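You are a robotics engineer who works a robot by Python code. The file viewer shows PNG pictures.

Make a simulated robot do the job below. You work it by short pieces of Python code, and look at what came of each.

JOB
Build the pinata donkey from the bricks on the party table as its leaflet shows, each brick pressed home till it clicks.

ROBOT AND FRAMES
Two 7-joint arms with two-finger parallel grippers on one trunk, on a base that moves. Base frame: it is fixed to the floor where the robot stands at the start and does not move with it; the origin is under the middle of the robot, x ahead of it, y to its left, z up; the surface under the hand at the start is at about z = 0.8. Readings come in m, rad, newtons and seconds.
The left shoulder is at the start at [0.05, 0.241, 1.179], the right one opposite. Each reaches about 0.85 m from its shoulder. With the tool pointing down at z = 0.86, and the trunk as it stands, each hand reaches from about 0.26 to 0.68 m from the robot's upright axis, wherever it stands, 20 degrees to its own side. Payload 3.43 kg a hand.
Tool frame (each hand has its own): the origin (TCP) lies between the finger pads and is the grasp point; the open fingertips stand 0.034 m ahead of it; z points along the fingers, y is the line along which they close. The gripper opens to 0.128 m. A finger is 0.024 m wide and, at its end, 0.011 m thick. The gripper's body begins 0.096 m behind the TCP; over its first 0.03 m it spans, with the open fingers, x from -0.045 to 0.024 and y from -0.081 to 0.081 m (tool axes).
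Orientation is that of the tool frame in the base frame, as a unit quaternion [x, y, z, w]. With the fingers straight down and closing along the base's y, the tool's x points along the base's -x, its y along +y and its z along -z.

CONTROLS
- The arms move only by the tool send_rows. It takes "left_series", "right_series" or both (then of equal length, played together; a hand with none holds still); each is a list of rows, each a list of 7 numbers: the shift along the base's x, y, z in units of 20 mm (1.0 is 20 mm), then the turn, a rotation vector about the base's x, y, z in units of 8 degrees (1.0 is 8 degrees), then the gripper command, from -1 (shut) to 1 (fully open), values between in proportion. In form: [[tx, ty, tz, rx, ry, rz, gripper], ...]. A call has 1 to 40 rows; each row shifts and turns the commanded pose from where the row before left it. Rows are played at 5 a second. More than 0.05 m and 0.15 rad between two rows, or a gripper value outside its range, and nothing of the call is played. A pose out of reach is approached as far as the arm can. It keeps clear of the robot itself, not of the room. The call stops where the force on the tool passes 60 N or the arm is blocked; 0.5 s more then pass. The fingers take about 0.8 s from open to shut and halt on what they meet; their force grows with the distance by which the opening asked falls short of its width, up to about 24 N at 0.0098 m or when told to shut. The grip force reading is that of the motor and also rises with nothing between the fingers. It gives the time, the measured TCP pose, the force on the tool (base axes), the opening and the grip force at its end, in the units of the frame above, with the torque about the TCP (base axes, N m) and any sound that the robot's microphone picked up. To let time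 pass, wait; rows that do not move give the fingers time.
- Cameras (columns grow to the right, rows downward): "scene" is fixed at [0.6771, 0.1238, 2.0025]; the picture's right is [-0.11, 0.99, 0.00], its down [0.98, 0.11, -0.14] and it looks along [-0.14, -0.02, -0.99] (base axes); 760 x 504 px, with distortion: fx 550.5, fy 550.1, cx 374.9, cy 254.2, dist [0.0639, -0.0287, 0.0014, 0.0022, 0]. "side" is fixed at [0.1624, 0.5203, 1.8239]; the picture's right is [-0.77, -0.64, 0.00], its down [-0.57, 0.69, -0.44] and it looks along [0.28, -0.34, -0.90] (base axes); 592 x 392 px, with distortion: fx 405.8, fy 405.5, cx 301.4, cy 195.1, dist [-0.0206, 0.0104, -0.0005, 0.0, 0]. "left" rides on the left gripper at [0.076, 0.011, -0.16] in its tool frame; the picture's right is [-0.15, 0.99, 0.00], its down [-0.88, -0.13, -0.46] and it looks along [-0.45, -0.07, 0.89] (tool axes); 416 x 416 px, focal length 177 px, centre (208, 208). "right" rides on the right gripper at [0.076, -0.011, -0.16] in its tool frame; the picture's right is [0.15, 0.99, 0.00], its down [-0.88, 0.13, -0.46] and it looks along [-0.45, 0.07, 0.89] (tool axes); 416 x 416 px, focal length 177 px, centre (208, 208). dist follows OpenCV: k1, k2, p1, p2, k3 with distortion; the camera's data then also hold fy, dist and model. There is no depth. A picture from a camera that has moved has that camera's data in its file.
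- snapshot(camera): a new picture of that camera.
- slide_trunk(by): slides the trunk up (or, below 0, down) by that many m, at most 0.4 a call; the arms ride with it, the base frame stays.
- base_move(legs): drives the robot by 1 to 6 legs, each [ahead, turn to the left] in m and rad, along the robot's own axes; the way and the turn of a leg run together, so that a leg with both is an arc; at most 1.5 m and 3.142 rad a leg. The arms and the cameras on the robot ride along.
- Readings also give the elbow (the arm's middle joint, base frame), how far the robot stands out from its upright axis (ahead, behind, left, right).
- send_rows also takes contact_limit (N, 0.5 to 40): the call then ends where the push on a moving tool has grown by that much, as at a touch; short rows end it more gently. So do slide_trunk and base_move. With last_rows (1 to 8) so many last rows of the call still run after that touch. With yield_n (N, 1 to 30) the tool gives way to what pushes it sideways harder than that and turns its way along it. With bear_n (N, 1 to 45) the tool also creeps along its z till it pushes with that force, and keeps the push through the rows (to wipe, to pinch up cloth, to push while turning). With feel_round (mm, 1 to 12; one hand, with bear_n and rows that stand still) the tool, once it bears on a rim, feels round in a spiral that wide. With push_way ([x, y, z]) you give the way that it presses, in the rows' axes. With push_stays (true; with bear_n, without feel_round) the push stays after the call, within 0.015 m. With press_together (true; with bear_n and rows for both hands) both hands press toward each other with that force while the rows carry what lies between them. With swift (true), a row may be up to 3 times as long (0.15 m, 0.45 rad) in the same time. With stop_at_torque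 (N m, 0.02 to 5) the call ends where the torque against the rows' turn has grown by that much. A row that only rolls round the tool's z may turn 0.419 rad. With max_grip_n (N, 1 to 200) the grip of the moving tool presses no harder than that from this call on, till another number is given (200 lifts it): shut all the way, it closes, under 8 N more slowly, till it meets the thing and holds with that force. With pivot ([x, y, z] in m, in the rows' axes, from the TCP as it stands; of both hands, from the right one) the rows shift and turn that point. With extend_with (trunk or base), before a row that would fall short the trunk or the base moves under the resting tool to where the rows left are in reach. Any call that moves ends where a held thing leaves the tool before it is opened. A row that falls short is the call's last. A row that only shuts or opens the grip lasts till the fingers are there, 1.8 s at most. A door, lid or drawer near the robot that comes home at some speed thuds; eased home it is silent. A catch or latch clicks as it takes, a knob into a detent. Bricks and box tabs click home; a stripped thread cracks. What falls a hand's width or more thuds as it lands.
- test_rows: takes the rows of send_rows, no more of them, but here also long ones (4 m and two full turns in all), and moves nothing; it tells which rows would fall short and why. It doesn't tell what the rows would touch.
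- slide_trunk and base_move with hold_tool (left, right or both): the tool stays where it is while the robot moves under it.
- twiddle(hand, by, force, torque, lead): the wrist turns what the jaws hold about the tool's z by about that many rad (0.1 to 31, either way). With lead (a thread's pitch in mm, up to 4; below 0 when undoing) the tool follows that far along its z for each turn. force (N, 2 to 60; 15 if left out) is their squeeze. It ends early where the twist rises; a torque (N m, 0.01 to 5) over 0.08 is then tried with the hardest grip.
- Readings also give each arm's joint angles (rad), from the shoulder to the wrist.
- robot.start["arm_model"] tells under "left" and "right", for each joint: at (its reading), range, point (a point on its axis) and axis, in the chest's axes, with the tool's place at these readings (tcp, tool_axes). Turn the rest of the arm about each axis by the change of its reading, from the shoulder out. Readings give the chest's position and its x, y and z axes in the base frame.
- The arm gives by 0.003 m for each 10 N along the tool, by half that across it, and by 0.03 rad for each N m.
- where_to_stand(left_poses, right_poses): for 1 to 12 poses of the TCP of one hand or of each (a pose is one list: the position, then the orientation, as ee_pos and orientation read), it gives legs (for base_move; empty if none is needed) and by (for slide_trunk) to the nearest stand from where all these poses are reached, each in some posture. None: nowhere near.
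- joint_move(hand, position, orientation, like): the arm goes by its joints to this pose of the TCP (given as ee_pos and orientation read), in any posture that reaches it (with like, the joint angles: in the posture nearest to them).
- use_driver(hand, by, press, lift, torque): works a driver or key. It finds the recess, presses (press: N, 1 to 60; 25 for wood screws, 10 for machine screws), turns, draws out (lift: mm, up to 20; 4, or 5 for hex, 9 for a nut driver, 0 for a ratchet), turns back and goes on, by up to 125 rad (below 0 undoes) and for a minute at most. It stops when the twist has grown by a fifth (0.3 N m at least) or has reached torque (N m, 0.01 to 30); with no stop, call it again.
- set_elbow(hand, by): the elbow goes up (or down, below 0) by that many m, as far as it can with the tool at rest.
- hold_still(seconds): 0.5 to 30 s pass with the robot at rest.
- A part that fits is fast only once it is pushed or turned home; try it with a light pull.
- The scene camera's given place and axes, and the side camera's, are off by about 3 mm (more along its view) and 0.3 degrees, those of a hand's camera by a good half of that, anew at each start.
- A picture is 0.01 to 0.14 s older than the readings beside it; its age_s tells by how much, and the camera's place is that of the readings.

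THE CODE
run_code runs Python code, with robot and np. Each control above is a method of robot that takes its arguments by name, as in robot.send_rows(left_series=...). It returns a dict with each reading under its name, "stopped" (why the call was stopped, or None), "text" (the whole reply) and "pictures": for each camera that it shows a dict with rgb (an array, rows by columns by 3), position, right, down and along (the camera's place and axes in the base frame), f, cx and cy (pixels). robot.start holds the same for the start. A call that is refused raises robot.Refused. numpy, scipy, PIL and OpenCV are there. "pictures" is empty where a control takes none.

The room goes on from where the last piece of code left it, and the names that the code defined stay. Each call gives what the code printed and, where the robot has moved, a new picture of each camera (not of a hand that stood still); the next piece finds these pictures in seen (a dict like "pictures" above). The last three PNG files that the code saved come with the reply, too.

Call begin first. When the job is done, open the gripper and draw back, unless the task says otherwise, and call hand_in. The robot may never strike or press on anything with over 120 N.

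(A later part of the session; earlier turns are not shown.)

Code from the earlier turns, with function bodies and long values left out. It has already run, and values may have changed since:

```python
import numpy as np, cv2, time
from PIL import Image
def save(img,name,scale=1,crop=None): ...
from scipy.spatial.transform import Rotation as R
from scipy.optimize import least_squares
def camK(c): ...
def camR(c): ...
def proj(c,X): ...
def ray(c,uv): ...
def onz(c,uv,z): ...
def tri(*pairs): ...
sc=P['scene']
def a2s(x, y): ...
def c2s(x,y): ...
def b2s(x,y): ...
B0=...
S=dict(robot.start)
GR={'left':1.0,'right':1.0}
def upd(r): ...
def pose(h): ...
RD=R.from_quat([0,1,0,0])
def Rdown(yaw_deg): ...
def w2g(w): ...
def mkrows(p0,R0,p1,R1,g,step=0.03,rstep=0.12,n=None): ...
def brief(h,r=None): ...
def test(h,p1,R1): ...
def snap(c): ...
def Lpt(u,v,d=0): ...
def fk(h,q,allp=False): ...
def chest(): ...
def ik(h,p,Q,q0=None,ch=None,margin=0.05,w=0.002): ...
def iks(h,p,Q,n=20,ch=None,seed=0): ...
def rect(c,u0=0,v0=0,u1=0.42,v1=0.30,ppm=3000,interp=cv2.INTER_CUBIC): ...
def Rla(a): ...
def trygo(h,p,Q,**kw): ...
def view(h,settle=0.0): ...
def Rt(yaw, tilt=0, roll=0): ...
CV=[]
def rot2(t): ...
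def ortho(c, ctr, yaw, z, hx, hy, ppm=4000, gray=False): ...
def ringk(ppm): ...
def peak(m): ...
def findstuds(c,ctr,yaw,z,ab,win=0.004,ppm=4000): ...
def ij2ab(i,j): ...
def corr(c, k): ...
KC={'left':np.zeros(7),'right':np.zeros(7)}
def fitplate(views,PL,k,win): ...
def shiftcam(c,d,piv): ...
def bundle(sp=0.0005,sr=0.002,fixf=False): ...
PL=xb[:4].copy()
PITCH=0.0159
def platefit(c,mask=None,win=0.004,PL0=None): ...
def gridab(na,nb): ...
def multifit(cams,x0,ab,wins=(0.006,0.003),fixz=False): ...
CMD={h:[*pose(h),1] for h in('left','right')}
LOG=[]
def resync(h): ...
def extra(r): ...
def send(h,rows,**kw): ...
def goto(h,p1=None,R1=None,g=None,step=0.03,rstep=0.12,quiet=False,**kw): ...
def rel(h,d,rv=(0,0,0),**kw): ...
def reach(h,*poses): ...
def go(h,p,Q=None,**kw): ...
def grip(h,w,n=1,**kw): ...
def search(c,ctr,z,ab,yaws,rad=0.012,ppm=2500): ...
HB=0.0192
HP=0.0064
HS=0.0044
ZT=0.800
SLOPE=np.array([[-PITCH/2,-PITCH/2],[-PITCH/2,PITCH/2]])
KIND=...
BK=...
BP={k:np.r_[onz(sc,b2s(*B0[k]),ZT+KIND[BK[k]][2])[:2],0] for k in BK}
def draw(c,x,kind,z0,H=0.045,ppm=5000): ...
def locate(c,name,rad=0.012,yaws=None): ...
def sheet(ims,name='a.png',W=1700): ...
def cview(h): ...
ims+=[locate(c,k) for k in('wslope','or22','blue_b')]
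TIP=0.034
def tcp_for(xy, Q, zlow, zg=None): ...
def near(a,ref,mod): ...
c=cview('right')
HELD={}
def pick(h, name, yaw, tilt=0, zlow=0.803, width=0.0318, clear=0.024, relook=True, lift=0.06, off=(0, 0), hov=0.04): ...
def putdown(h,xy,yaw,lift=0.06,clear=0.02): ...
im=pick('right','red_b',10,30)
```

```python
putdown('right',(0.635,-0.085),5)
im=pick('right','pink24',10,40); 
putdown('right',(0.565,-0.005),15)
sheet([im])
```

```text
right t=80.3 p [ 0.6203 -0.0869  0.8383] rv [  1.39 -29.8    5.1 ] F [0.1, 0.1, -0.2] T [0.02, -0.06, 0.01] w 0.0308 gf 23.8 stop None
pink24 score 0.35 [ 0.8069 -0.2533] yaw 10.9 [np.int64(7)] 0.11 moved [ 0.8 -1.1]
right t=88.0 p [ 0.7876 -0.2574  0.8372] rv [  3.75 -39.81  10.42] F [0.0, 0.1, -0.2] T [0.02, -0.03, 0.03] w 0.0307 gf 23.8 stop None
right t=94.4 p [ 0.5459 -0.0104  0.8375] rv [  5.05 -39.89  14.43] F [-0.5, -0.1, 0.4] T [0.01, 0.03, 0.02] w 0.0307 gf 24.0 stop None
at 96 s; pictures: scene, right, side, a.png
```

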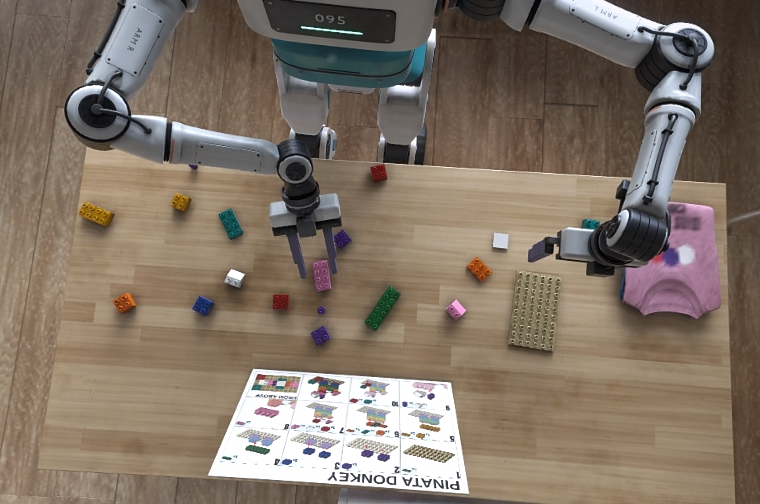

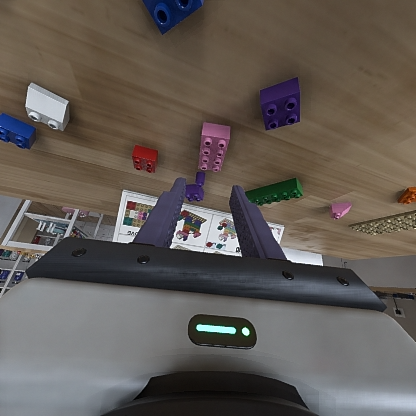

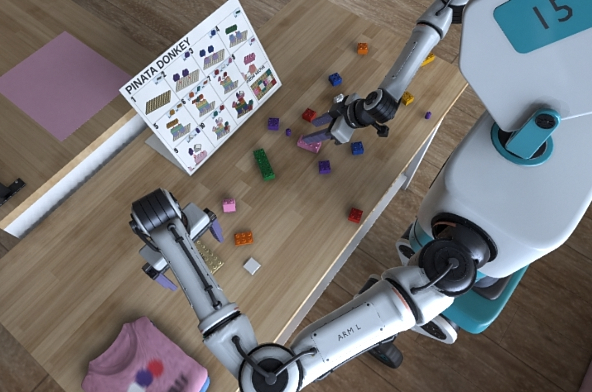

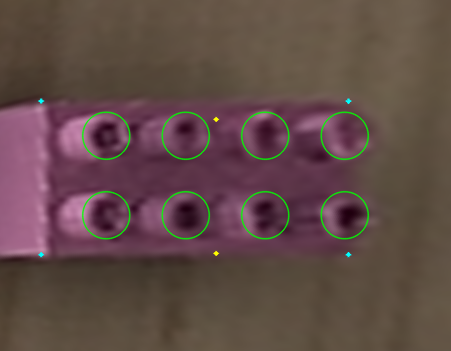

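```python
ims=[pick('right','or22',38,15)]; putdown('right',(0.555,-0.09),5)
ims+=[pick('right','blue_b',69,0)]; putdown('right',(0.40,0.015),60)
ims+=[pick('right','wslope',-14,0)]; putdown('right',(0.53,-0.16),0)
sheet(ims); print(S['right_joint angles'])
```

```text
right hand would fall short: row 7, 8, 9, 10 (row 7: joint 7 at its end (1 is at the shoulder); short by 0.014 m and 0.017 rad; another posture of the arm reaches the last pose; with extend_with the robot looks for a place from which the rows are in reach)
Traceback (most recent call last):
  File "code21", line 2, in <module>
    ims=[pick('right','or22',38,15)]; putdown('right',(0.555,-0.09),5)
         ~~~~^^^^^^^^^^^^^^^^^^^^^^
  File "code19", line 9, in pick
    if not reach(h,(p+[0,0,hov],Q),(p,Q)): raise RuntimeError('reach')
                                           ^^^^^^^^^^^^^^^^^^^^^^^^^^^
RuntimeError: reach
at 96 s; pictures: scene, side
```

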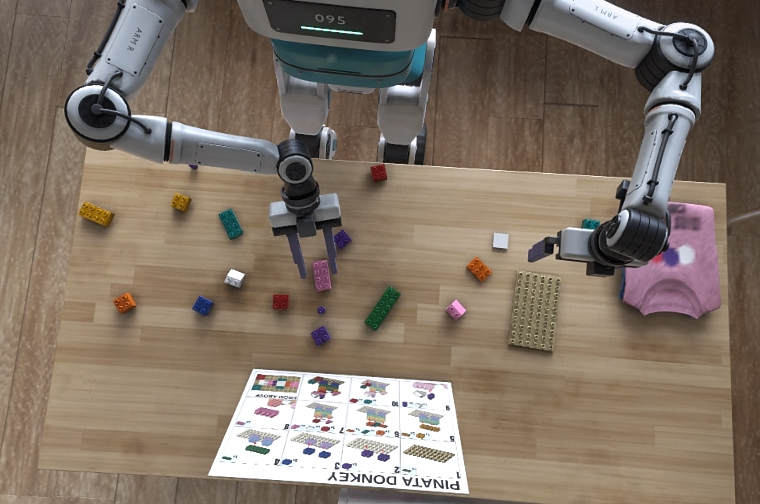

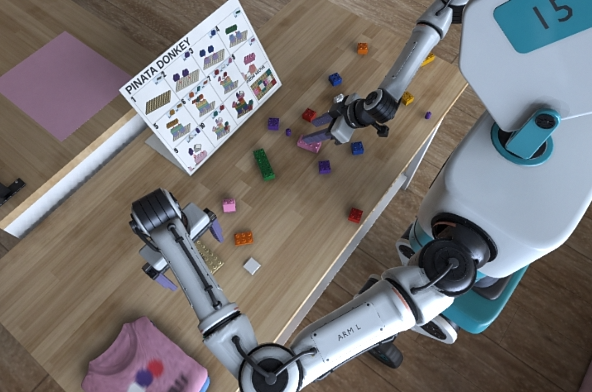

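```python
ims=[pick('right','or22',-52,15)]; putdown('right',(0.555,-0.09),-10)
ims+=[pick('right','blue_b',-21,0)]; putdown('right',(0.40,0.015),-20)
ims+=[pick('right','wslope',-14,0)]; putdown('right',(0.53,-0.16),-14)
sheet(ims); print(S['right_joint angles'])
```

```text
or22 score 0.48 [ 0.6701 -0.4144] yaw 38.8 [np.int64(4)] 0.06 moved [-1.4  3.1]
right t=103.2 p [ 0.6661 -0.4092  0.8389] rv [ -6.54 -14.02 -50.87] F [-0.1, 0.5, -0.6] T [0.0, -0.02, -0.01] w 0.0309 gf 24.0 stop None
right t=109.7 p [ 0.5479 -0.089   0.8388] rv [ -1.15 -14.97 -10.25] F [0.0, -0.2, 0.5] T [-0.03, -0.02, -0.03] w 0.0308 gf 23.8 stop None
blue_b score 0.42 [ 0.659  -0.2489] yaw 68.4 [np.int64(4)] 0.13 moved [ 2.6 -0.3]
right t=117.4 p [ 0.659  -0.2487  0.8372] rv [  0.    -0.12 -21.68] F [0.8, -0.3, -0.4] T [0.04, -0.02, -0.01] w 0.0306 gf 24.0 stop None
right t=123.8 p [0.401  0.0158 0.8365] rv [ -0.12  -0.12 -20.15] F [0.4, 0.4, 1.1] T [-0.05, -0.01, 0.0] w 0.0306 gf 24.3 stop None
wslope score 0.60 [ 0.5932 -0.1907] yaw 165.6 [np.int64(2)] 0.01 moved [ 1.3 -0.1]
right t=131.8 p [ 0.5939 -0.1905  0.8372] rv [  0.     0.   -14.25] F [0.2, -1.0, -0.6] T [0.0, 0.01, 0.03] w 0.0312 gf 23.9 stop None
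right t=136.3 p [ 0.5304 -0.1609  0.8382] rv [  0.     0.   -13.89] F [-0.3, -0.2, 1.3] T [-0.02, 0.0, 0.01] w 0.0312 gf 24.0 stop None
[1.71, 0.6, -1.902, 1.674, -1.48, 1.307, -1.859]
at 138 s; pictures: scene, right, side, a.png
```

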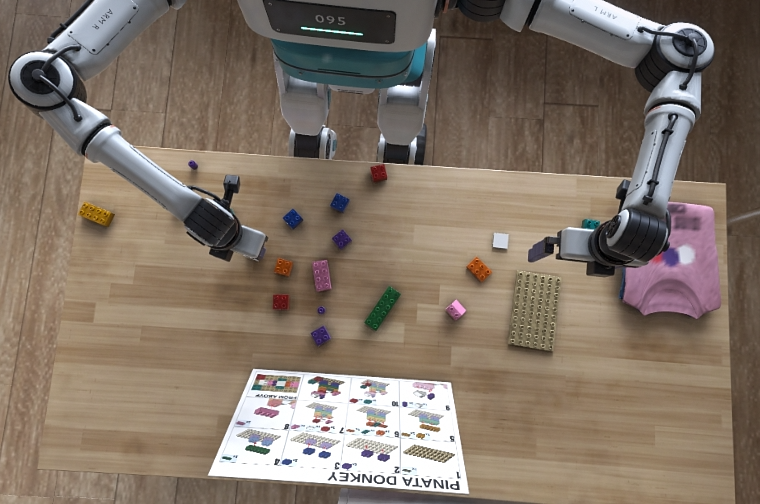

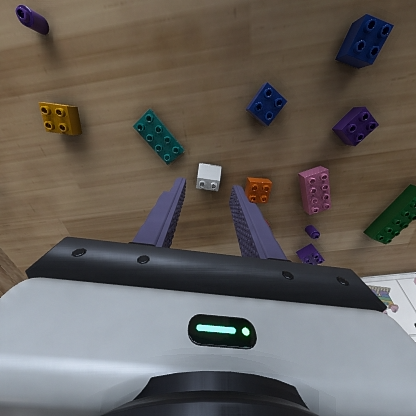

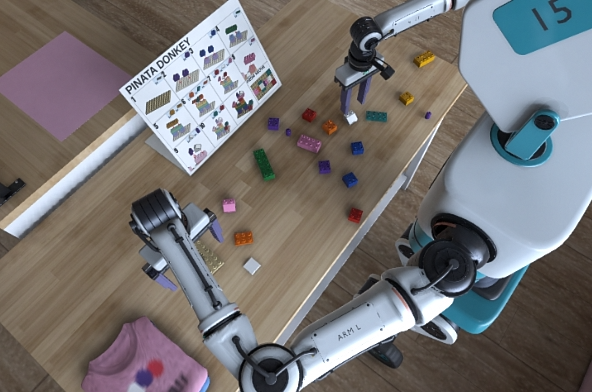

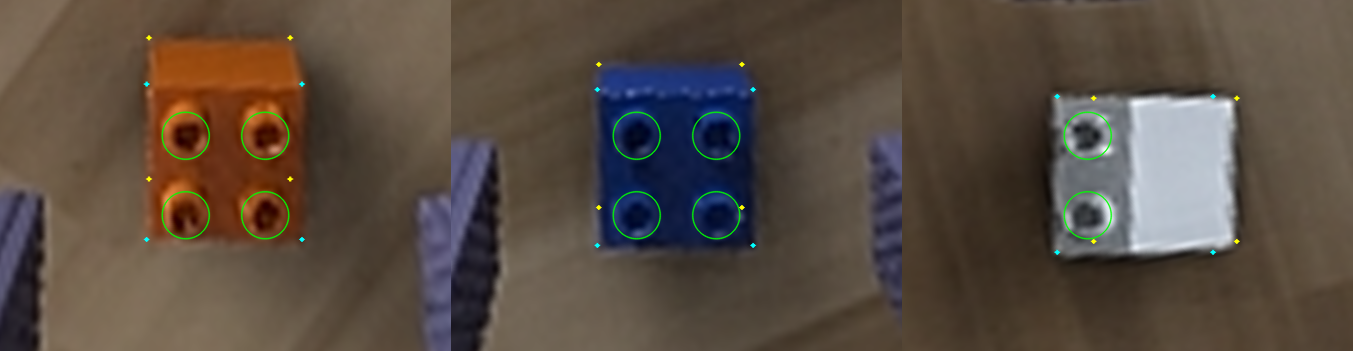

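```python
ims=[pick('right','yel24',-106,0)]; putdown('right',(0.45,0.115),-20)
ims+=[pick('right','yel22',-13,0)]; putdown('right',(0.375,-0.075),-20)
ims+=[pick('right','ear_a',-30,0,width=0.0158)]; putdown('right',(0.41,-0.15),-30)
sheet(ims); print(S['right_joint angles'])
```

```text
yel24 score 0.59 [ 0.4861 -0.5099] yaw 73.6 [np.int64(8)] 0.11 moved [-0.3  0.6]
right t=144.9 p [ 0.4863 -0.5085  0.8381] rv [  -0.4    -0.13 -106.26] F [0.5, -0.9, 1.0] T [0.06, -0.05, 0.01] w 0.031 gf 24.4 stop None
right t=152.9 p [0.4499 0.1162 0.8366] rv [  0.12   0.12 -20.15] F [0.5, -0.9, 1.7] T [-0.07, -0.07, -0.01] w 0.031 gf 24.0 stop None
yel22 score 0.52 [ 0.4395 -0.333 ] yaw 77.0 [np.int64(4)] 0.08 moved [ 0.  -0.9]
right t=162.4 p [ 0.4384 -0.3323  0.836 ] rv [  0.     0.   -13.21] F [0.0, 0.3, 0.1] T [0.05, -0.03, -0.02] w 0.0311 gf 23.9 stop None
right t=168.3 p [ 0.3752 -0.0743  0.8359] rv [ -0.23   0.12 -20.04] F [0.3, -0.6, 0.7] T [-0.05, 0.02, 0.05] w 0.0311 gf 23.7 stop None
ear_a score 0.60 [ 0.3523 -0.3197] yaw 0.0 [np.int64(1)] 0.00 moved [-0.2 -0.7]
right t=175.8 p [ 0.3524 -0.3192  0.8366] rv [  0.    -0.23 -29.91] F [0.7, -0.7, -0.5] T [-0.01, 0.01, -0.01] w 0.0149 gf 23.9 stop None
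right t=181.0 p [ 0.4111 -0.1491  0.8364] rv [  0.    -0.23 -29.91] F [0.7, -0.6, -0.3] T [0.04, 0.0, 0.01] w 0.0149 gf 24.0 stop None
[1.717, 0.728, -1.883, 2.149, -1.595, 1.332, -1.213]
at 183 s; pictures: scene, right, side, a.png
```

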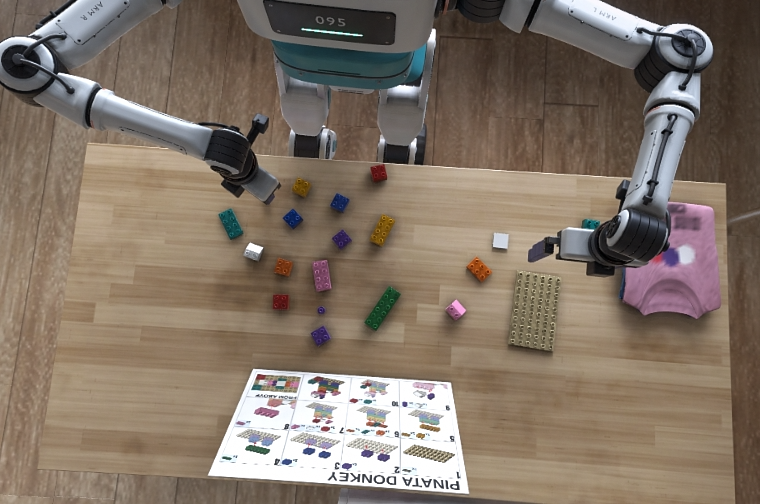

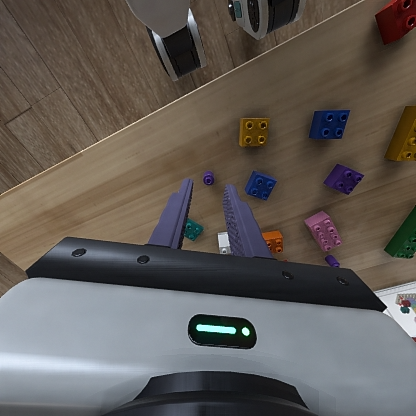

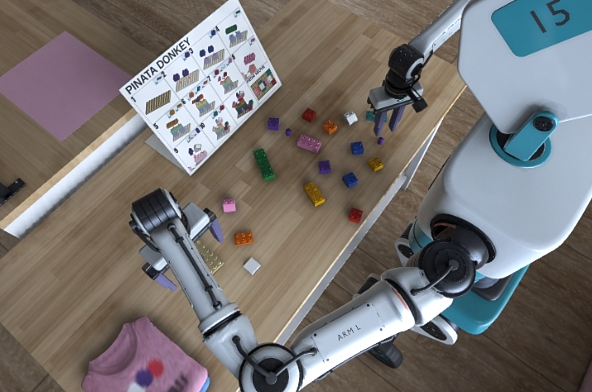

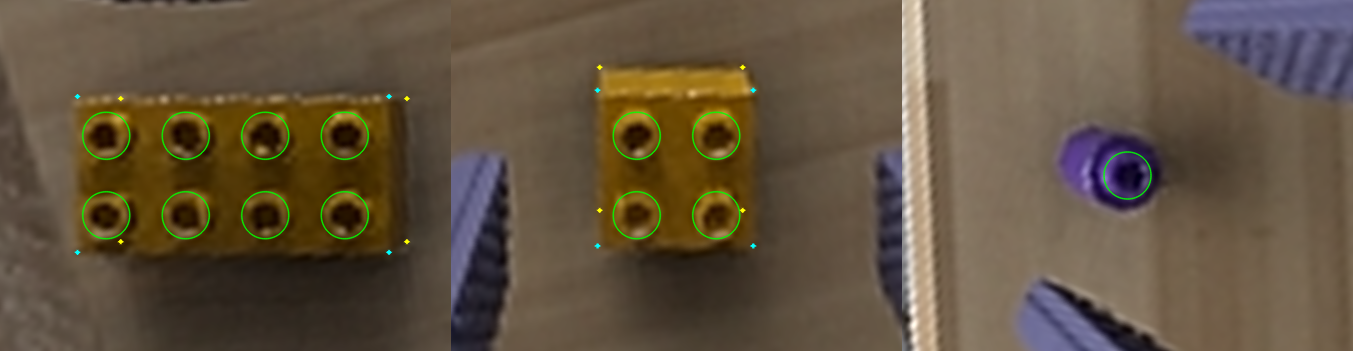

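```python
go('right',[0.41,-0.2,0.98],Rt(-30),quiet=True); go('right',[0.44,-0.40,1.0],Rt(-30))
go('left',[0.42,0.45,1.0],RD)
r=upd(robot.base_move(legs=[[0.0,-0.48]],contact_limit=10)); print(r['text'])
resync('left');resync('right')
```

```text
right t=186.2 p [ 0.4401 -0.401   0.9998] rv [  0.12   0.35 -29.91] F [-0.4, -0.5, 0.3] T [0.01, 0.01, 0.0] w 0.0361 gf 0.0 stop None
left t=187.2 p [0.4192 0.4481 1.0006] rv [0.23 0.   0.  ] F [-0.9, 0.2, -1.1] T [0.0, 0.04, 0.01] w 0.128 gf 0.0 stop None
clock: 191.4
left_ee_pos: [0.5865, 0.2255, 1.0014]
left_orientation: [0.243, 0.97, 0.002, 0.0]
left_force: [0.4, -0.1, 0.6]
left_wrist_torque: [0.02, -0.03, 0.02]
left_width: 0.128
left_finger_force: 0.1
left_joint angles: [1.644, 1.501, -1.461, 1.909, 1.634, -1.744, 0.405]
left_elbow: [0.387, 0.4443, 1.1839]
right_ee_pos: [0.21, -0.5348, 0.9997]
right_orientation: [0.482, 0.876, 0.0, -0.001]
right_force: [1.2, -0.5, -0.2]
right_wrist_torque: [-0.01, -0.02, -0.01]
right_width: 0.0361
right_finger_force: 0.1
right_joint angles: [1.909, 1.374, -1.763, 1.936, -1.459, 1.681, -2.058]
right_elbow: [-0.088, -0.5401, 1.2016]
trunk travel left (down, up): [-0.35, 0.051]
robot x, y, heading: [0.054, 0.0028, -0.485]
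stands out: [0.442, 0.28, 0.607, 0.604]
chest position: [0.0513, 0.0004, 1.1791]
chest axes: [[0.8855, -0.4647, 0.0], [0.4647, 0.8855, 0.0001], [0.0, -0.0001, 1.0]]
stops so far: 1
at 191 s; pictures: scene, right, left, side
```

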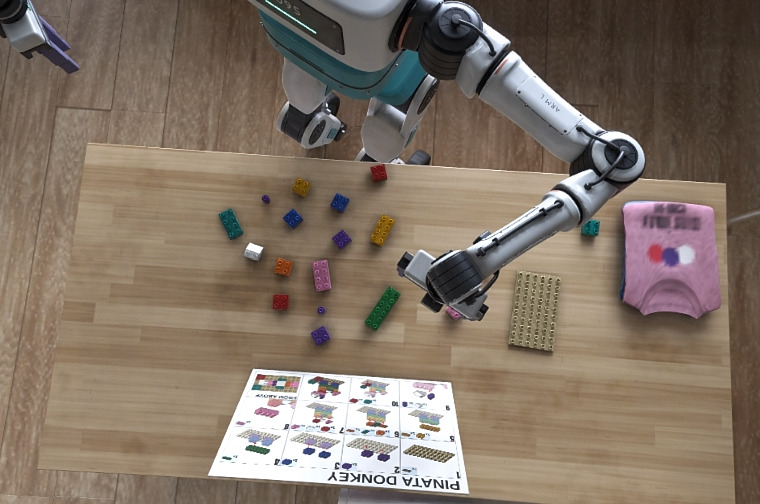

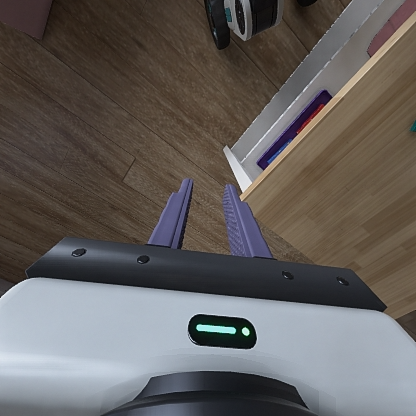

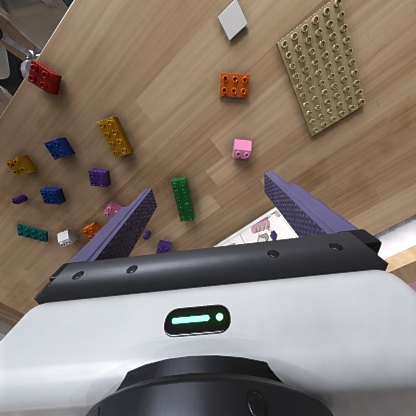

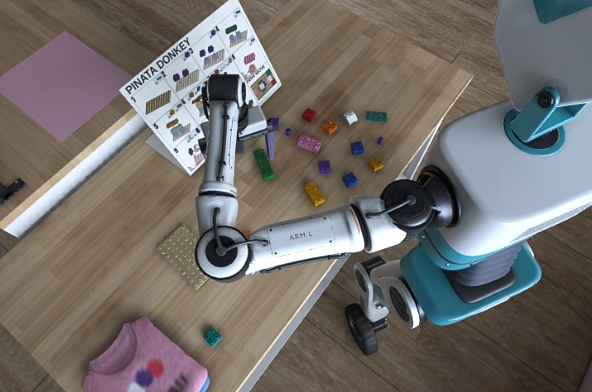

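```python
# camera mount in the tool frame (corrected)
ps=[];rs=[]
for c in CV:
    cc=corr(c,KC['left']); Q=R.from_quat(c['quat']); ps.append(Q.inv().apply(cc['position']-c['tcp'])); rs.append((Q.inv()*R.from_matrix(camR(cc).T)).as_quat())
MP=np.array([0.076,0.011,-0.16])+R.from_quat(rs).mean().apply(KC['left'][:3]); MR=R.from_quat(rs).mean(); print(np.mean(ps,0),MP)
def lview(settle=0.5):
    if settle: upd(robot.hold_still(seconds=settle))
    c=view('left'); p,Q,_=CMD['left']
    c['position']=p+Q.apply(MP); c['right'],c['down'],c['along']=(Q*MR).as_matrix().T; c['cx']-=0.5;c['cy']-=0.5; c['p']=p.copy();c['Q']=Q
    return c
_cv=cview
def cview(h): return lview(0) if h=='left' else _cv(h)
# the model: name -> (i0,j0,ni,nj,z0 above table,height,stud cells)
PLAN={}
def part(name,i0,j0,ni,nj,z0,hh,studs=None):
    PLAN[name]=dict(i0=i0,j0=j0,ni=ni,nj=nj,z0=z0,h=hh,studs=[(i,j) for i in range(i0,i0+ni) for j in range(j0,j0+nj)] if studs is None else studs)
part('plate',0,0,10,6,0,HP)
part('pur_b',1,2,2,2,HP,HB);part('pur_a',5,2,2,2,HP,HB)
part('blue_b',1,2,2,2,HP+HB,HB);part('blue_a',5,2,2,2,HP+HB,HB)
part('green',1,2,6,2,HP+2*HB,HB)
part('yel24',1,2,4,2,HP+3*HB,HB);part('yel22',5,2,2,2,HP+3*HB,HB)
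part('or23',0,2,3,2,HP+4*HB,HP);part('teal24',3,1,2,4,HP+4*HB,HP);part('or22',5,2,2,2,HP+4*HB,HB)
part('pslope',0,2,2,2,2*HP+4*HB,HB,[(1,2),(1,3)]);part('tile',3,2,2,2,2*HP+4*HB,HP,[]);part('red_a',5,2,2,2,HP+5*HB,HB)
part('pink24',5,2,4,2,HP+6*HB,HB)
part('ear_a',5,2,1,1,HP+7*HB,HB);part('ear_b',5,3,1,1,HP+7*HB,HB);part('wslope',7,2,2,2,HP+7*HB,HB,[(7,2),(7,3)])
part('red_b',8,0,2,2,HP,HB);part('teal22',8,4,2,2,HP,HB)
DONE=['plate']
MD=np.array([PL[0],PL[1],PL[2],ZT])   # model: centre, yaw of +i, z of its underside
def m2w(X,M=None):
    M=MD if M is None else M; X=np.atleast_2d(X); return np.c_[X[:,:2]@rot2(M[2]).T+M[:2],X[:,2]+M[3]]
def pbox(n):
    q=PLAN[n]; lo=np.r_[ij2ab(q['i0']-.5,q['j0']-.5),q['z0']]; return lo,lo+[q['ni']*PITCH,q['nj']*PITCH,q['h']]
def hit(o,X,lo,hi):
    d=X-o; d=np.where(np.abs(d)<1e-9,1e-9,d); t0=(lo-o)/d;t1=(hi-o)/d
    a=np.minimum(t0,t1).max(1);b=np.maximum(t0,t1).min(1); return (a<b)&(a<1)&(b>0)
def vis_studs(c,heldbox=None,m=0.006):
    X=[];nm=[]
    for n in DONE:
        q=PLAN[n]
        for i,j in q['studs']: X.append(np.r_[ij2ab(i,j),q['z0']+q['h']+HS]);nm.append(n)
    X=np.array(X);nm=np.array(nm); ok=np.ones(len(X),bool)
    o=np.r_[rot2(-MD[2])@(c['position'][:2]-MD[:2]),c['position'][2]-MD[3]]
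    for n in DONE:
        lo,hi=pbox(n); hi=hi+[0,0,HS if PLAN[n]['studs'] else 0]
        ok&=~(hit(o,X,lo-[m,m,0],hi+[m,m,0])&(X[:,2]<hi[2]-0.001))
    W=m2w(X); T=c['Q'].inv().apply(W-c['p']); w=c['w']/2
    boxes=[([-0.014,w,-0.1],[0.014,w+0.024,0.034]),([-0.014,-w-0.024,-0.1],[0.014,-w,0.034])]
    if heldbox is not None: boxes.append(heldbox)
    for lo,hi in boxes: ok&=~hit(MP,T,np.array(lo)-m,np.array(hi)+m)
    uv=proj(c,W); ok&=(uv.min(1)>8)&(uv.max(1)<408)&(uv[:,1]<238-0.125*(uv[:,0]-208))
    return X[ok],nm[ok]
def fitmodel(c,heldbox=None,wins=(0.004,0.002),only=None,verbose=True,fixz=False):
    X,nm=vis_studs(c,heldbox); M=MD.copy()
    if only is not None: k=np.isin(nm,only);X=X[k];nm=nm[k]
    for win in wins:
        UV=np.zeros((len(X),2));SC=np.zeros(len(X));OF=np.zeros((len(X),2))
        for z in np.unique(X[:,2].round(5)):
            k=np.abs(X[:,2]-z)<1e-4; o,uv,_=findstuds(c,M[:2],M[2],M[3]+z,X[k,:2],win); UV[k]=uv;SC[k]=o[:,2];OF[k]=o[:,:2]-X[k,:2]
        ok=SC>0.25
        def res(M): return np.r_[(proj(c,m2w(X[ok],M))-UV[ok]).ravel(),(M[3]-ZT)*(1e5 if fixz else 100),(M[2]-MD[2])*5]
        s=least_squares(res,M,loss='soft_l1',f_scale=0.15,x_scale=0.001); M=s.x
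    if verbose:
        print(' model',M[:2],'yaw %.2f z %.4f'%(np.degrees(M[2]),M[3]),'n',ok.sum(),'/',len(X),'e %.2f'%np.median(np.abs(s.fun)),'d',((M-MD)[[0,1,3]]*1000).round(2))
        rr=(UV-proj(c,m2w(X,M)))
        print('   px res:',{str(n):(int((ok&(nm==n)).sum()),rr[ok&(nm==n)].mean(0).round(2).tolist()) for n in np.unique(nm[ok]) if n!='plate'})
    return M,m2w(X[ok],M)
def overlay(c,W=None,box=(120,70,300,250),s=5,parts=(),M=None):
    x0,y0,x1,y1=box; im=cv2.resize(np.ascontiguousarray(c['rgb'][y0:y1,x0:x1]),None,fx=s,fy=s,interpolation=cv2.INTER_CUBIC)
    f=lambda uv:tuple(int(round(v*16)) for v in((uv[0]-x0+.5)*s-.5,(uv[1]-y0+.5)*s-.5))
    if W is not None:
        for uv in proj(c,W): cv2.circle(im,f(uv),24,(0,255,0),-1,cv2.LINE_AA,4)
    for n in parts:
        lo,hi=pbox(n)
        for z in(lo[2],hi[2]):
            for a,b in[(lo[0],lo[1]),(hi[0],lo[1]),(hi[0],hi[1]),(lo[0],hi[1])]: cv2.circle(im,f(proj(c,m2w([a,b,z],M))[0]),24,(255,255,0) if z==lo[2] else (0,255,255),-1,cv2.LINE_AA,4)
    return im
go('left',[0.60,0.457,0.89],Rt(-3)); c=lview(); M,W=fitmodel(c,wins=(0.006,0.002)); MD[:3]=M[:3]
go('left',[0.66,0.07,0.89],Rt(-30)); c=lview()
ims=[locate(c,k) for k in('green','pur_b','ear_b','pink24')]
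go('left',[0.50,-0.03,0.89],Rt(-40)); c=lview()
ims+=[locate(c,k,0.008,BP[k][2]+np.radians(np.arange(-10,10.1,2))) for k in('blue_a','blue_b','yel22','yel24','or22')]+[locate(c,'pur_a')]
sheet(ims); print(S['left_joint angles'])
```

```text
[ 0.0734  0.0104 -0.1596] [ 0.0737  0.0102 -0.1598]
left t=193.7 p [0.6006 0.4573 0.8883] rv [-0.23  0.11 -3.09] F [0.4, 0.3, -0.3] T [0.02, 0.0, 0.01] w 0.128 gf 0.1 stop None
 model [0.5889 0.4596] yaw 177.17 z 0.8008 n 60 / 60 e 0.06 d [-0.42 -0.1   0.77]
   px res: {}
left t=197.4 p [0.6618 0.0682 0.8901] rv [  0.     0.   -30.02] F [0.4, -0.2, -0.2] T [0.02, 0.03, 0.0] w 0.128 gf 0.1 stop None
green score 0.58 [0.6211 0.1337] yaw 151.9 [np.int64(12)] 0.03 moved [-1.7  0.5]
pur_b score 0.28 [0.6929 0.0097] yaw 35.8 [np.int64(4)] 0.12 moved [-2.4  1. ]
ear_b score 0.32 [0.6392 0.0045] yaw 0.0 [np.int64(1)] 0.00 moved [-2.2  0.9]
pink24 score 0.50 [ 0.5654 -0.0043] yaw 15.2 [np.int64(8)] 0.05 moved [0.4 0.7]
left t=199.6 p [ 0.501  -0.0314  0.8912] rv [  0.12  -0.23 -40.09] F [-0.2, 0.0, -0.7] T [0.03, 0.01, 0.01] w 0.128 gf 0.1 stop None
blue_a score 0.17 [ 0.447  -0.0841] yaw 49.8 [np.int64(3)] 0.12 moved [-1.7 -3. ]
blue_b score 0.56 [0.4001 0.0139] yaw 69.6 [np.int64(4)] 0.05 moved [ 0.1 -1.1]
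yel22 score 0.60 [ 0.3742 -0.0749] yaw 69.9 [np.int64(4)] 0.04 moved [-0.8  0.1]
yel24 score 0.60 [0.4507 0.114 ] yaw 159.6 [np.int64(8)] 0.10 moved [ 0.7 -1. ]
or22 score 0.21 [ 0.5549 -0.0904] yaw 81.0 [np.int64(4)] 0.08 moved [-0.1 -0.4]
pur_a score 0.53 [0.4811 0.0278] yaw 46.6 [np.int64(4)] 0.04 moved [-2.1 -0.6]
[1.468, 0.805, -1.611, 1.976, 1.456, -1.492, 0.96]
at 200 s; pictures: scene, left, side, a.png
```

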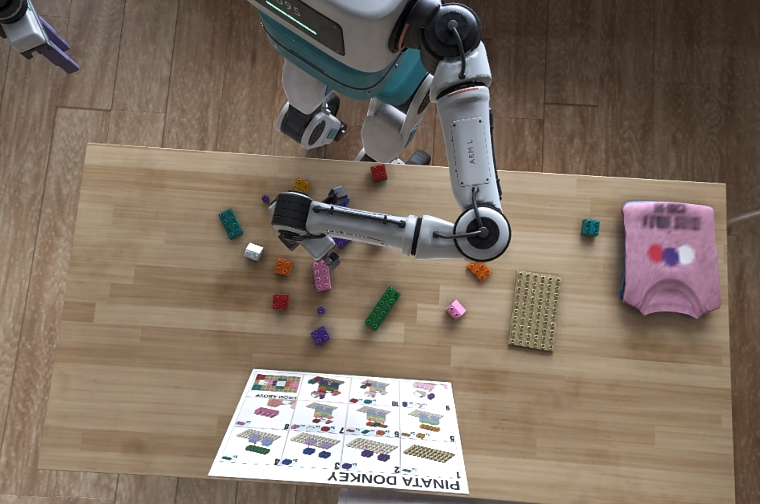

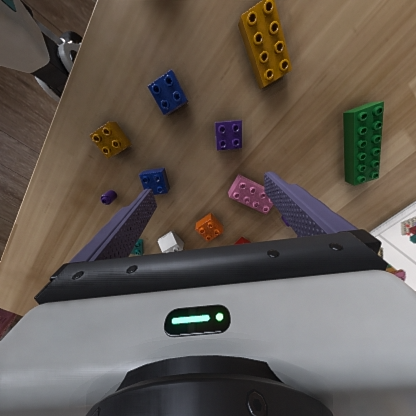

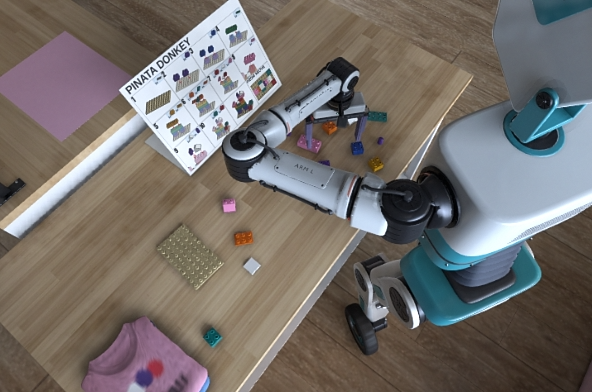

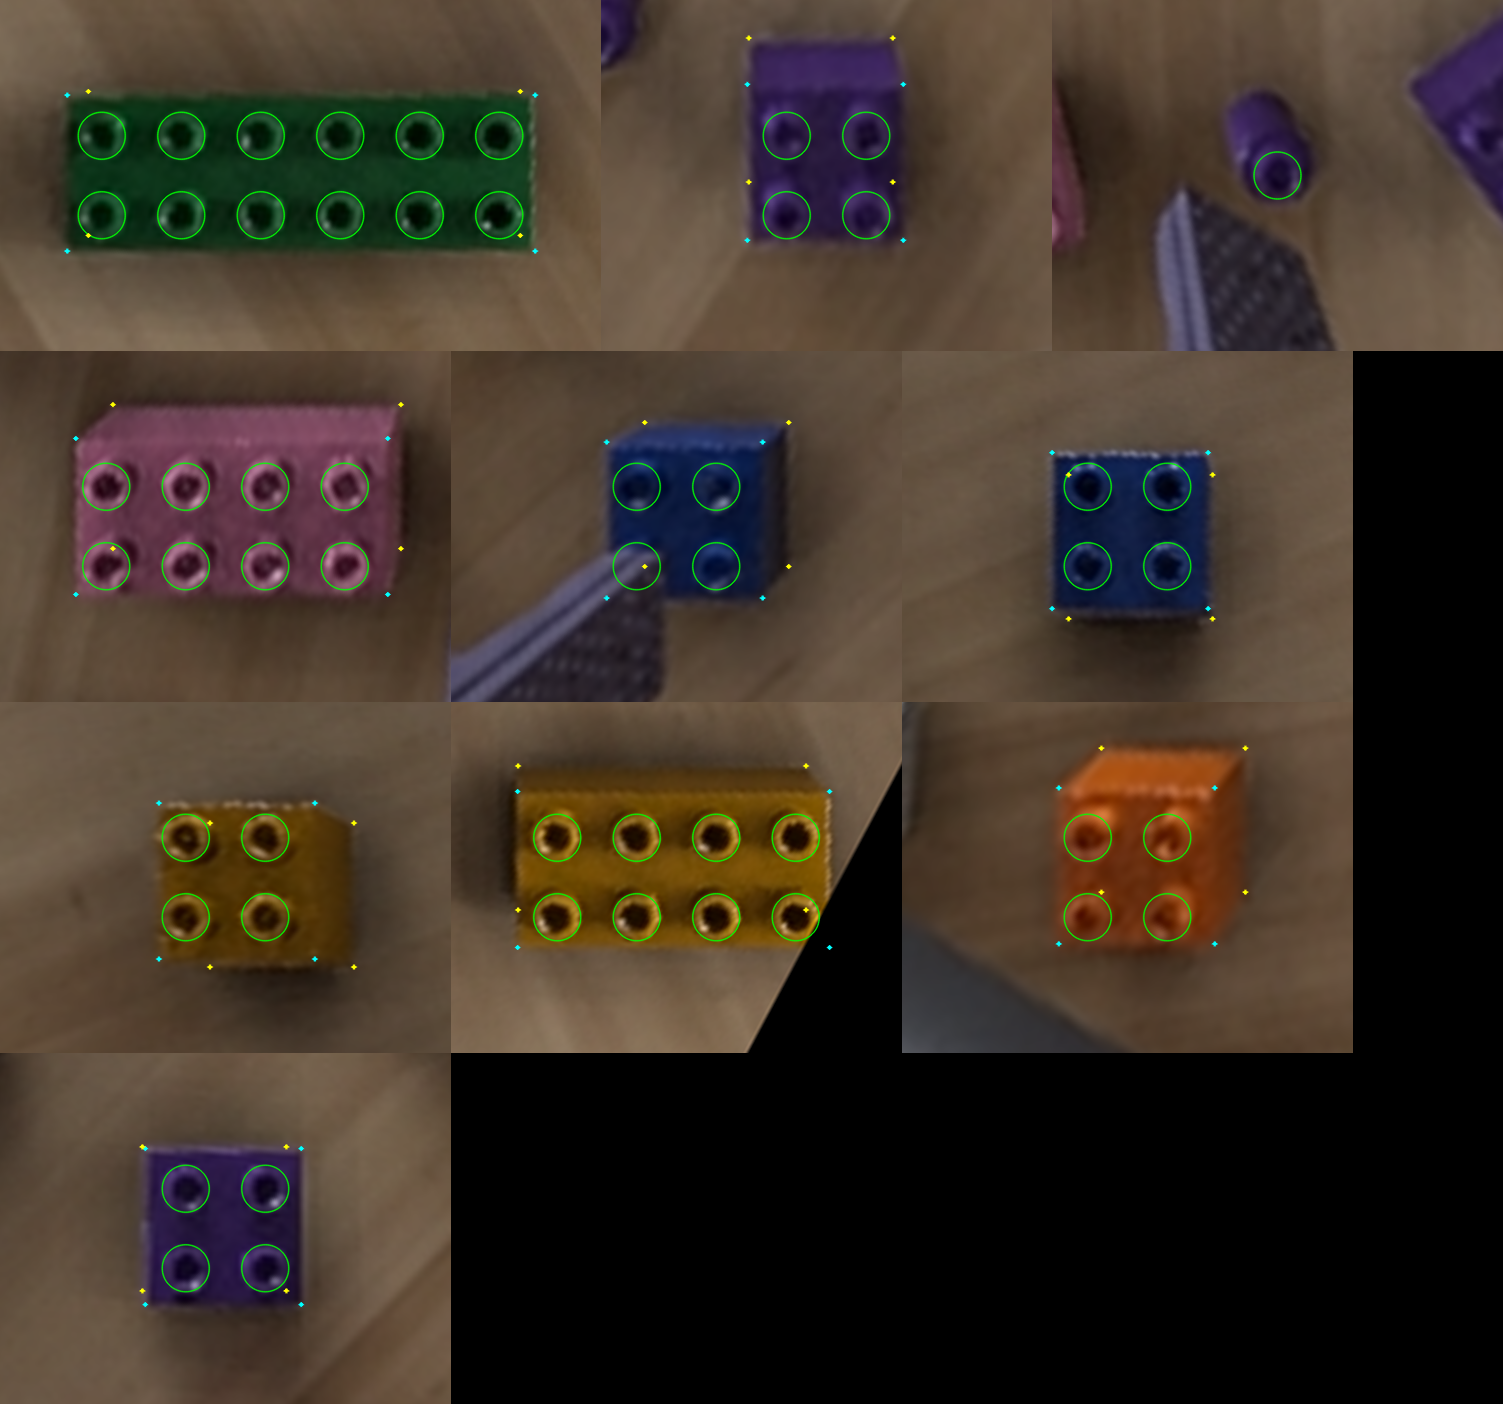

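```python
def held_world(p,Q):
    H=HELD['left']; b=p+Q.apply(H['bt']); ax=Q.apply(H['at']); return b,np.arctan2(ax[1],ax[0])
def set_held():
    H=HELD['left']; Q=H['Q']; b=Q.inv().apply(np.r_[H['bp'][:2],ZT]-H['p']); b[1]=0
    yw=np.radians(near(np.degrees(H['bp'][2]),H['yaw'],90))
    H['bt']=b; H['at']=Q.inv().apply([np.cos(yw),np.sin(yw),0]); H['meas']=[]; H['bt0']=b.copy()
def heldbox():
    H=HELD['left']; na,nb,hh,ab,_=KIND[BK[H['name']]]; up=H['Q'].inv().apply([0,0,1.]); a=H['at'];b=np.cross(up,a)
    C=np.array([H['bt']+sa*a*na*PITCH/2+sb*b*nb*PITCH/2+up*z for sa in(-1,1) for sb in(-1,1) for z in(0,hh)]); return C.min(0),C.max(0)
def fitheld(c,win=0.004):
    H=HELD['left']; kind=BK[H['name']]; na,nb,hh,ab,_=KIND[kind]; b,yw=held_world(c['p'],c['Q'])
    x,n,e=multifit([c],[b[0],b[1],yw,b[2]+hh+HS],ab,(win,0.002),True)
    bt=c['Q'].inv().apply(np.r_[x[:2],b[2]]-c['p']); H['meas'].append(bt)
    print(' held',H['name'],'in tool mm',(bt*1000).round(2),'dyaw %.2f'%np.degrees(x[2]-yw),n,'e %.2f'%e)
    return draw(c,x,kind,b[2])
def target(name,M=None):
    lo,hi=pbox(name); return m2w(np.r_[(lo[:2]+hi[:2])/2,lo[2]],M)[0]
def pose_for(name,tyaw,up,M=None):
    # tool yaw = tyaw (deg) from the plate's long way (0: camera at the head end)
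    M=MD if M is None else M; H=HELD['left']; Q=Rt(np.degrees(M[2])-180+tyaw,H['tilt'])
    return target(name,M)+[0,0,up]-Q.apply(H['bt']),Q
def carry(p,Q,zsafe=None):
    p0,Q0,_=CMD['left']; top=max(PLAN[n]['z0']+PLAN[n]['h'] for n in DONE)+ZT+HS
    z=max(top+0.075,0.90,p0[2],p[2]) if zsafe is None else zsafe
    a=np.r_[p0[:2],z];b=np.r_[p[:2],z]
    if not reach('left',(a,Q0),(b,Q),(p,Q)): raise RuntimeError('reach')
    if z-p0[2]>0.002: go('left',a,Q0,quiet=True)
    go('left',b,Q,quiet=True)
    if z-p[2]>0.0002: go('left',p,Q,step=0.015,quiet=True)
im=pick('left','pur_b',-54,0,zlow=0.8075); set_held(); c=lview(); ims=[im,fitheld(c)]
p,Q=pose_for('pur_b',0,0.03); carry(p,Q); c=lview(); ims.append(fitheld(c)); M,W=fitmodel(c,heldbox())
sheet(ims); Image.fromarray(overlay(c,W,parts=['pur_b'],M=M,box=(130,60,290,230))).save('b.png')
```

```text
pur_b score 0.42 [0.6936 0.0087] yaw 35.5 [np.int64(4)] 0.04 moved [ 0.8 -1. ]
left t=205.5 p [0.6932 0.0093 0.8416] rv [  0.12  -0.12 -54.77] F [-0.4, 0.3, 0.5] T [-0.02, 0.01, 0.0] w 0.0306 gf 23.6 stop None
 held pur_b in tool mm [ 0.06 -1.02 41.51] dyaw -1.22 [np.int64(4)] e 0.04
 held pur_b in tool mm [ 0.21 -0.42 41.51] dyaw -1.41 [np.int64(4)] e 0.04
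 model [0.5891 0.4603] yaw 176.98 z 0.8001 n 42 / 42 e 0.08 d [0.25 0.68 0.09]
   px res: {}
at 212 s; pictures: scene, left, side, a.png, b.png
```

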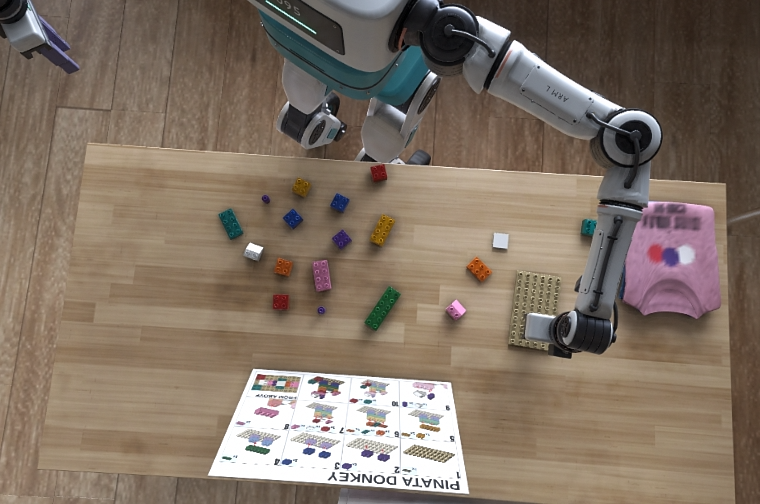

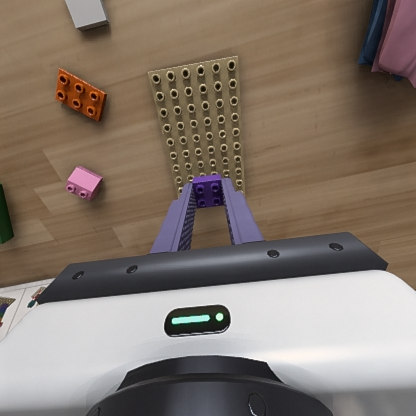

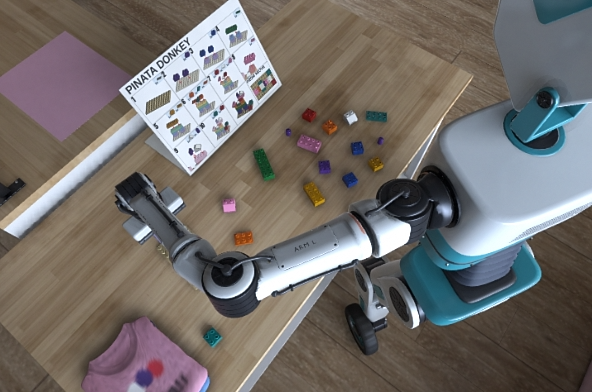

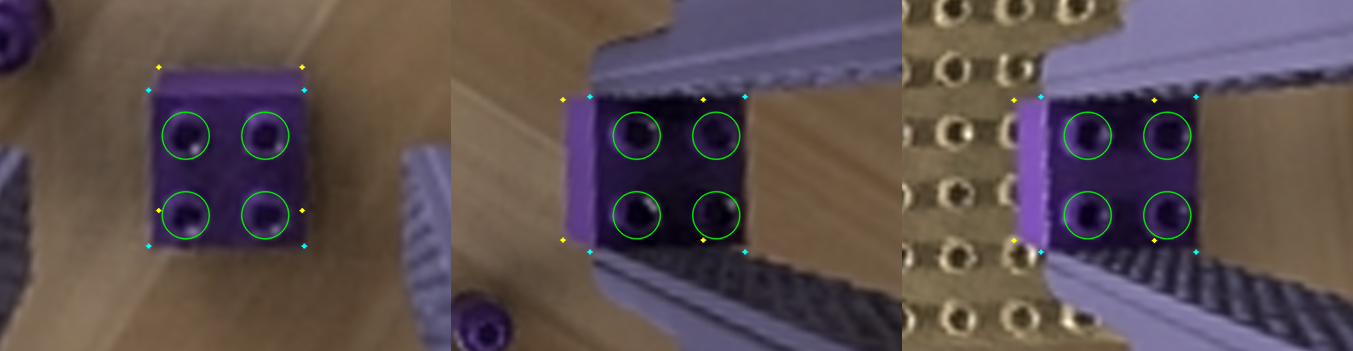

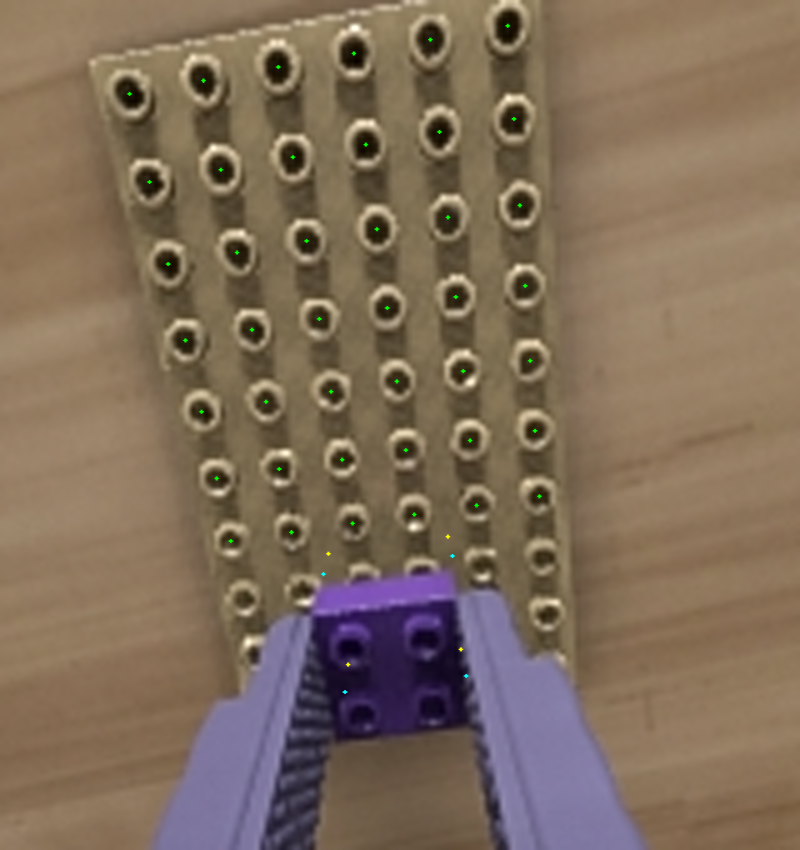

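```python
def edgepos(c,ctr,yaw,z,a0,half=0.008,win=0.003,b0=0):
    a=np.arange(a0-win-0.001,a0+win+0.001,0.0001); b=np.linspace(b0-half,b0+half,25)
    A,B=np.meshgrid(a,b); xy=np.stack([A,B],-1)@rot2(yaw).T+np.array(ctr[:2])
    uv=proj(c,np.dstack([xy,np.full(A.shape,z)])).astype(np.float32)
    pr=cv2.remap(c['rgb'].astype(np.float32),uv[...,0],uv[...,1],cv2.INTER_CUBIC)
    pr=np.median(pr,0)*0.5+pr.mean(0)*0.5
    from scipy.ndimage import gaussian_filter1d as gf
    g=np.linalg.norm(gf(pr,4,axis=0,order=1,mode='nearest'),axis=1); g[:10]=0;g[-10:]=0
    k=np.argmax(g); return a[k],g[k]*10
def heldedges(c):
    H=HELD['left']; kind=BK[H['name']]; na,nb,hh,ab,_=KIND[kind]; b,yw=held_world(c['p'],c['Q'])
    fw=-c['Q'].apply([1,0,0]); ty=np.arctan2(fw[1],fw[0]); L=(na if abs(np.cos(ty-yw))>0.7 else nb)*PITCH/2-0.0001
    out={}
    for nm,z,a0 in(('near_bot',b[2],-L),('far_top',b[2]+hh,L),('near_top',b[2]+hh,-L)):
        a,s=edgepos(c,b,ty,z,a0,win=0.002); out[nm]=(round(float(-(a-a0)+H['bt'][0])*1000,2),int(s))
    print(' edges -> tool x mm',out); return out
heldedges(c)
# finger tips in the picture: where is the tool's y=0?
b,yw=held_world(c['p'],c['Q']); ty=np.radians(-2.83)
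for sgn in(1,-1):
    print([edgepos(c,b,ty+sgn*np.pi/2,b[2]+z,0.0157,half=0.001,win=0.002,b0=sgn*0.0157) for z in(0.002,0.005)])
save(c['rgb'],'a.png',14,(170,160,250,220))
```

```text
edges -> tool x mm {'near_bot': (-0.6, 45), 'far_top': (-0.4, 38), 'near_top': (-1.2, 93)}
[(np.float64(0.01579999999999998), np.float32(23.271793)), (np.float64(0.01569999999999998), np.float32(35.008213))]
[(np.float64(0.016699999999999975), np.float32(82.48508)), (np.float64(0.017199999999999972), np.float32(59.19403))]
at 212 s; pictures: a.png
```

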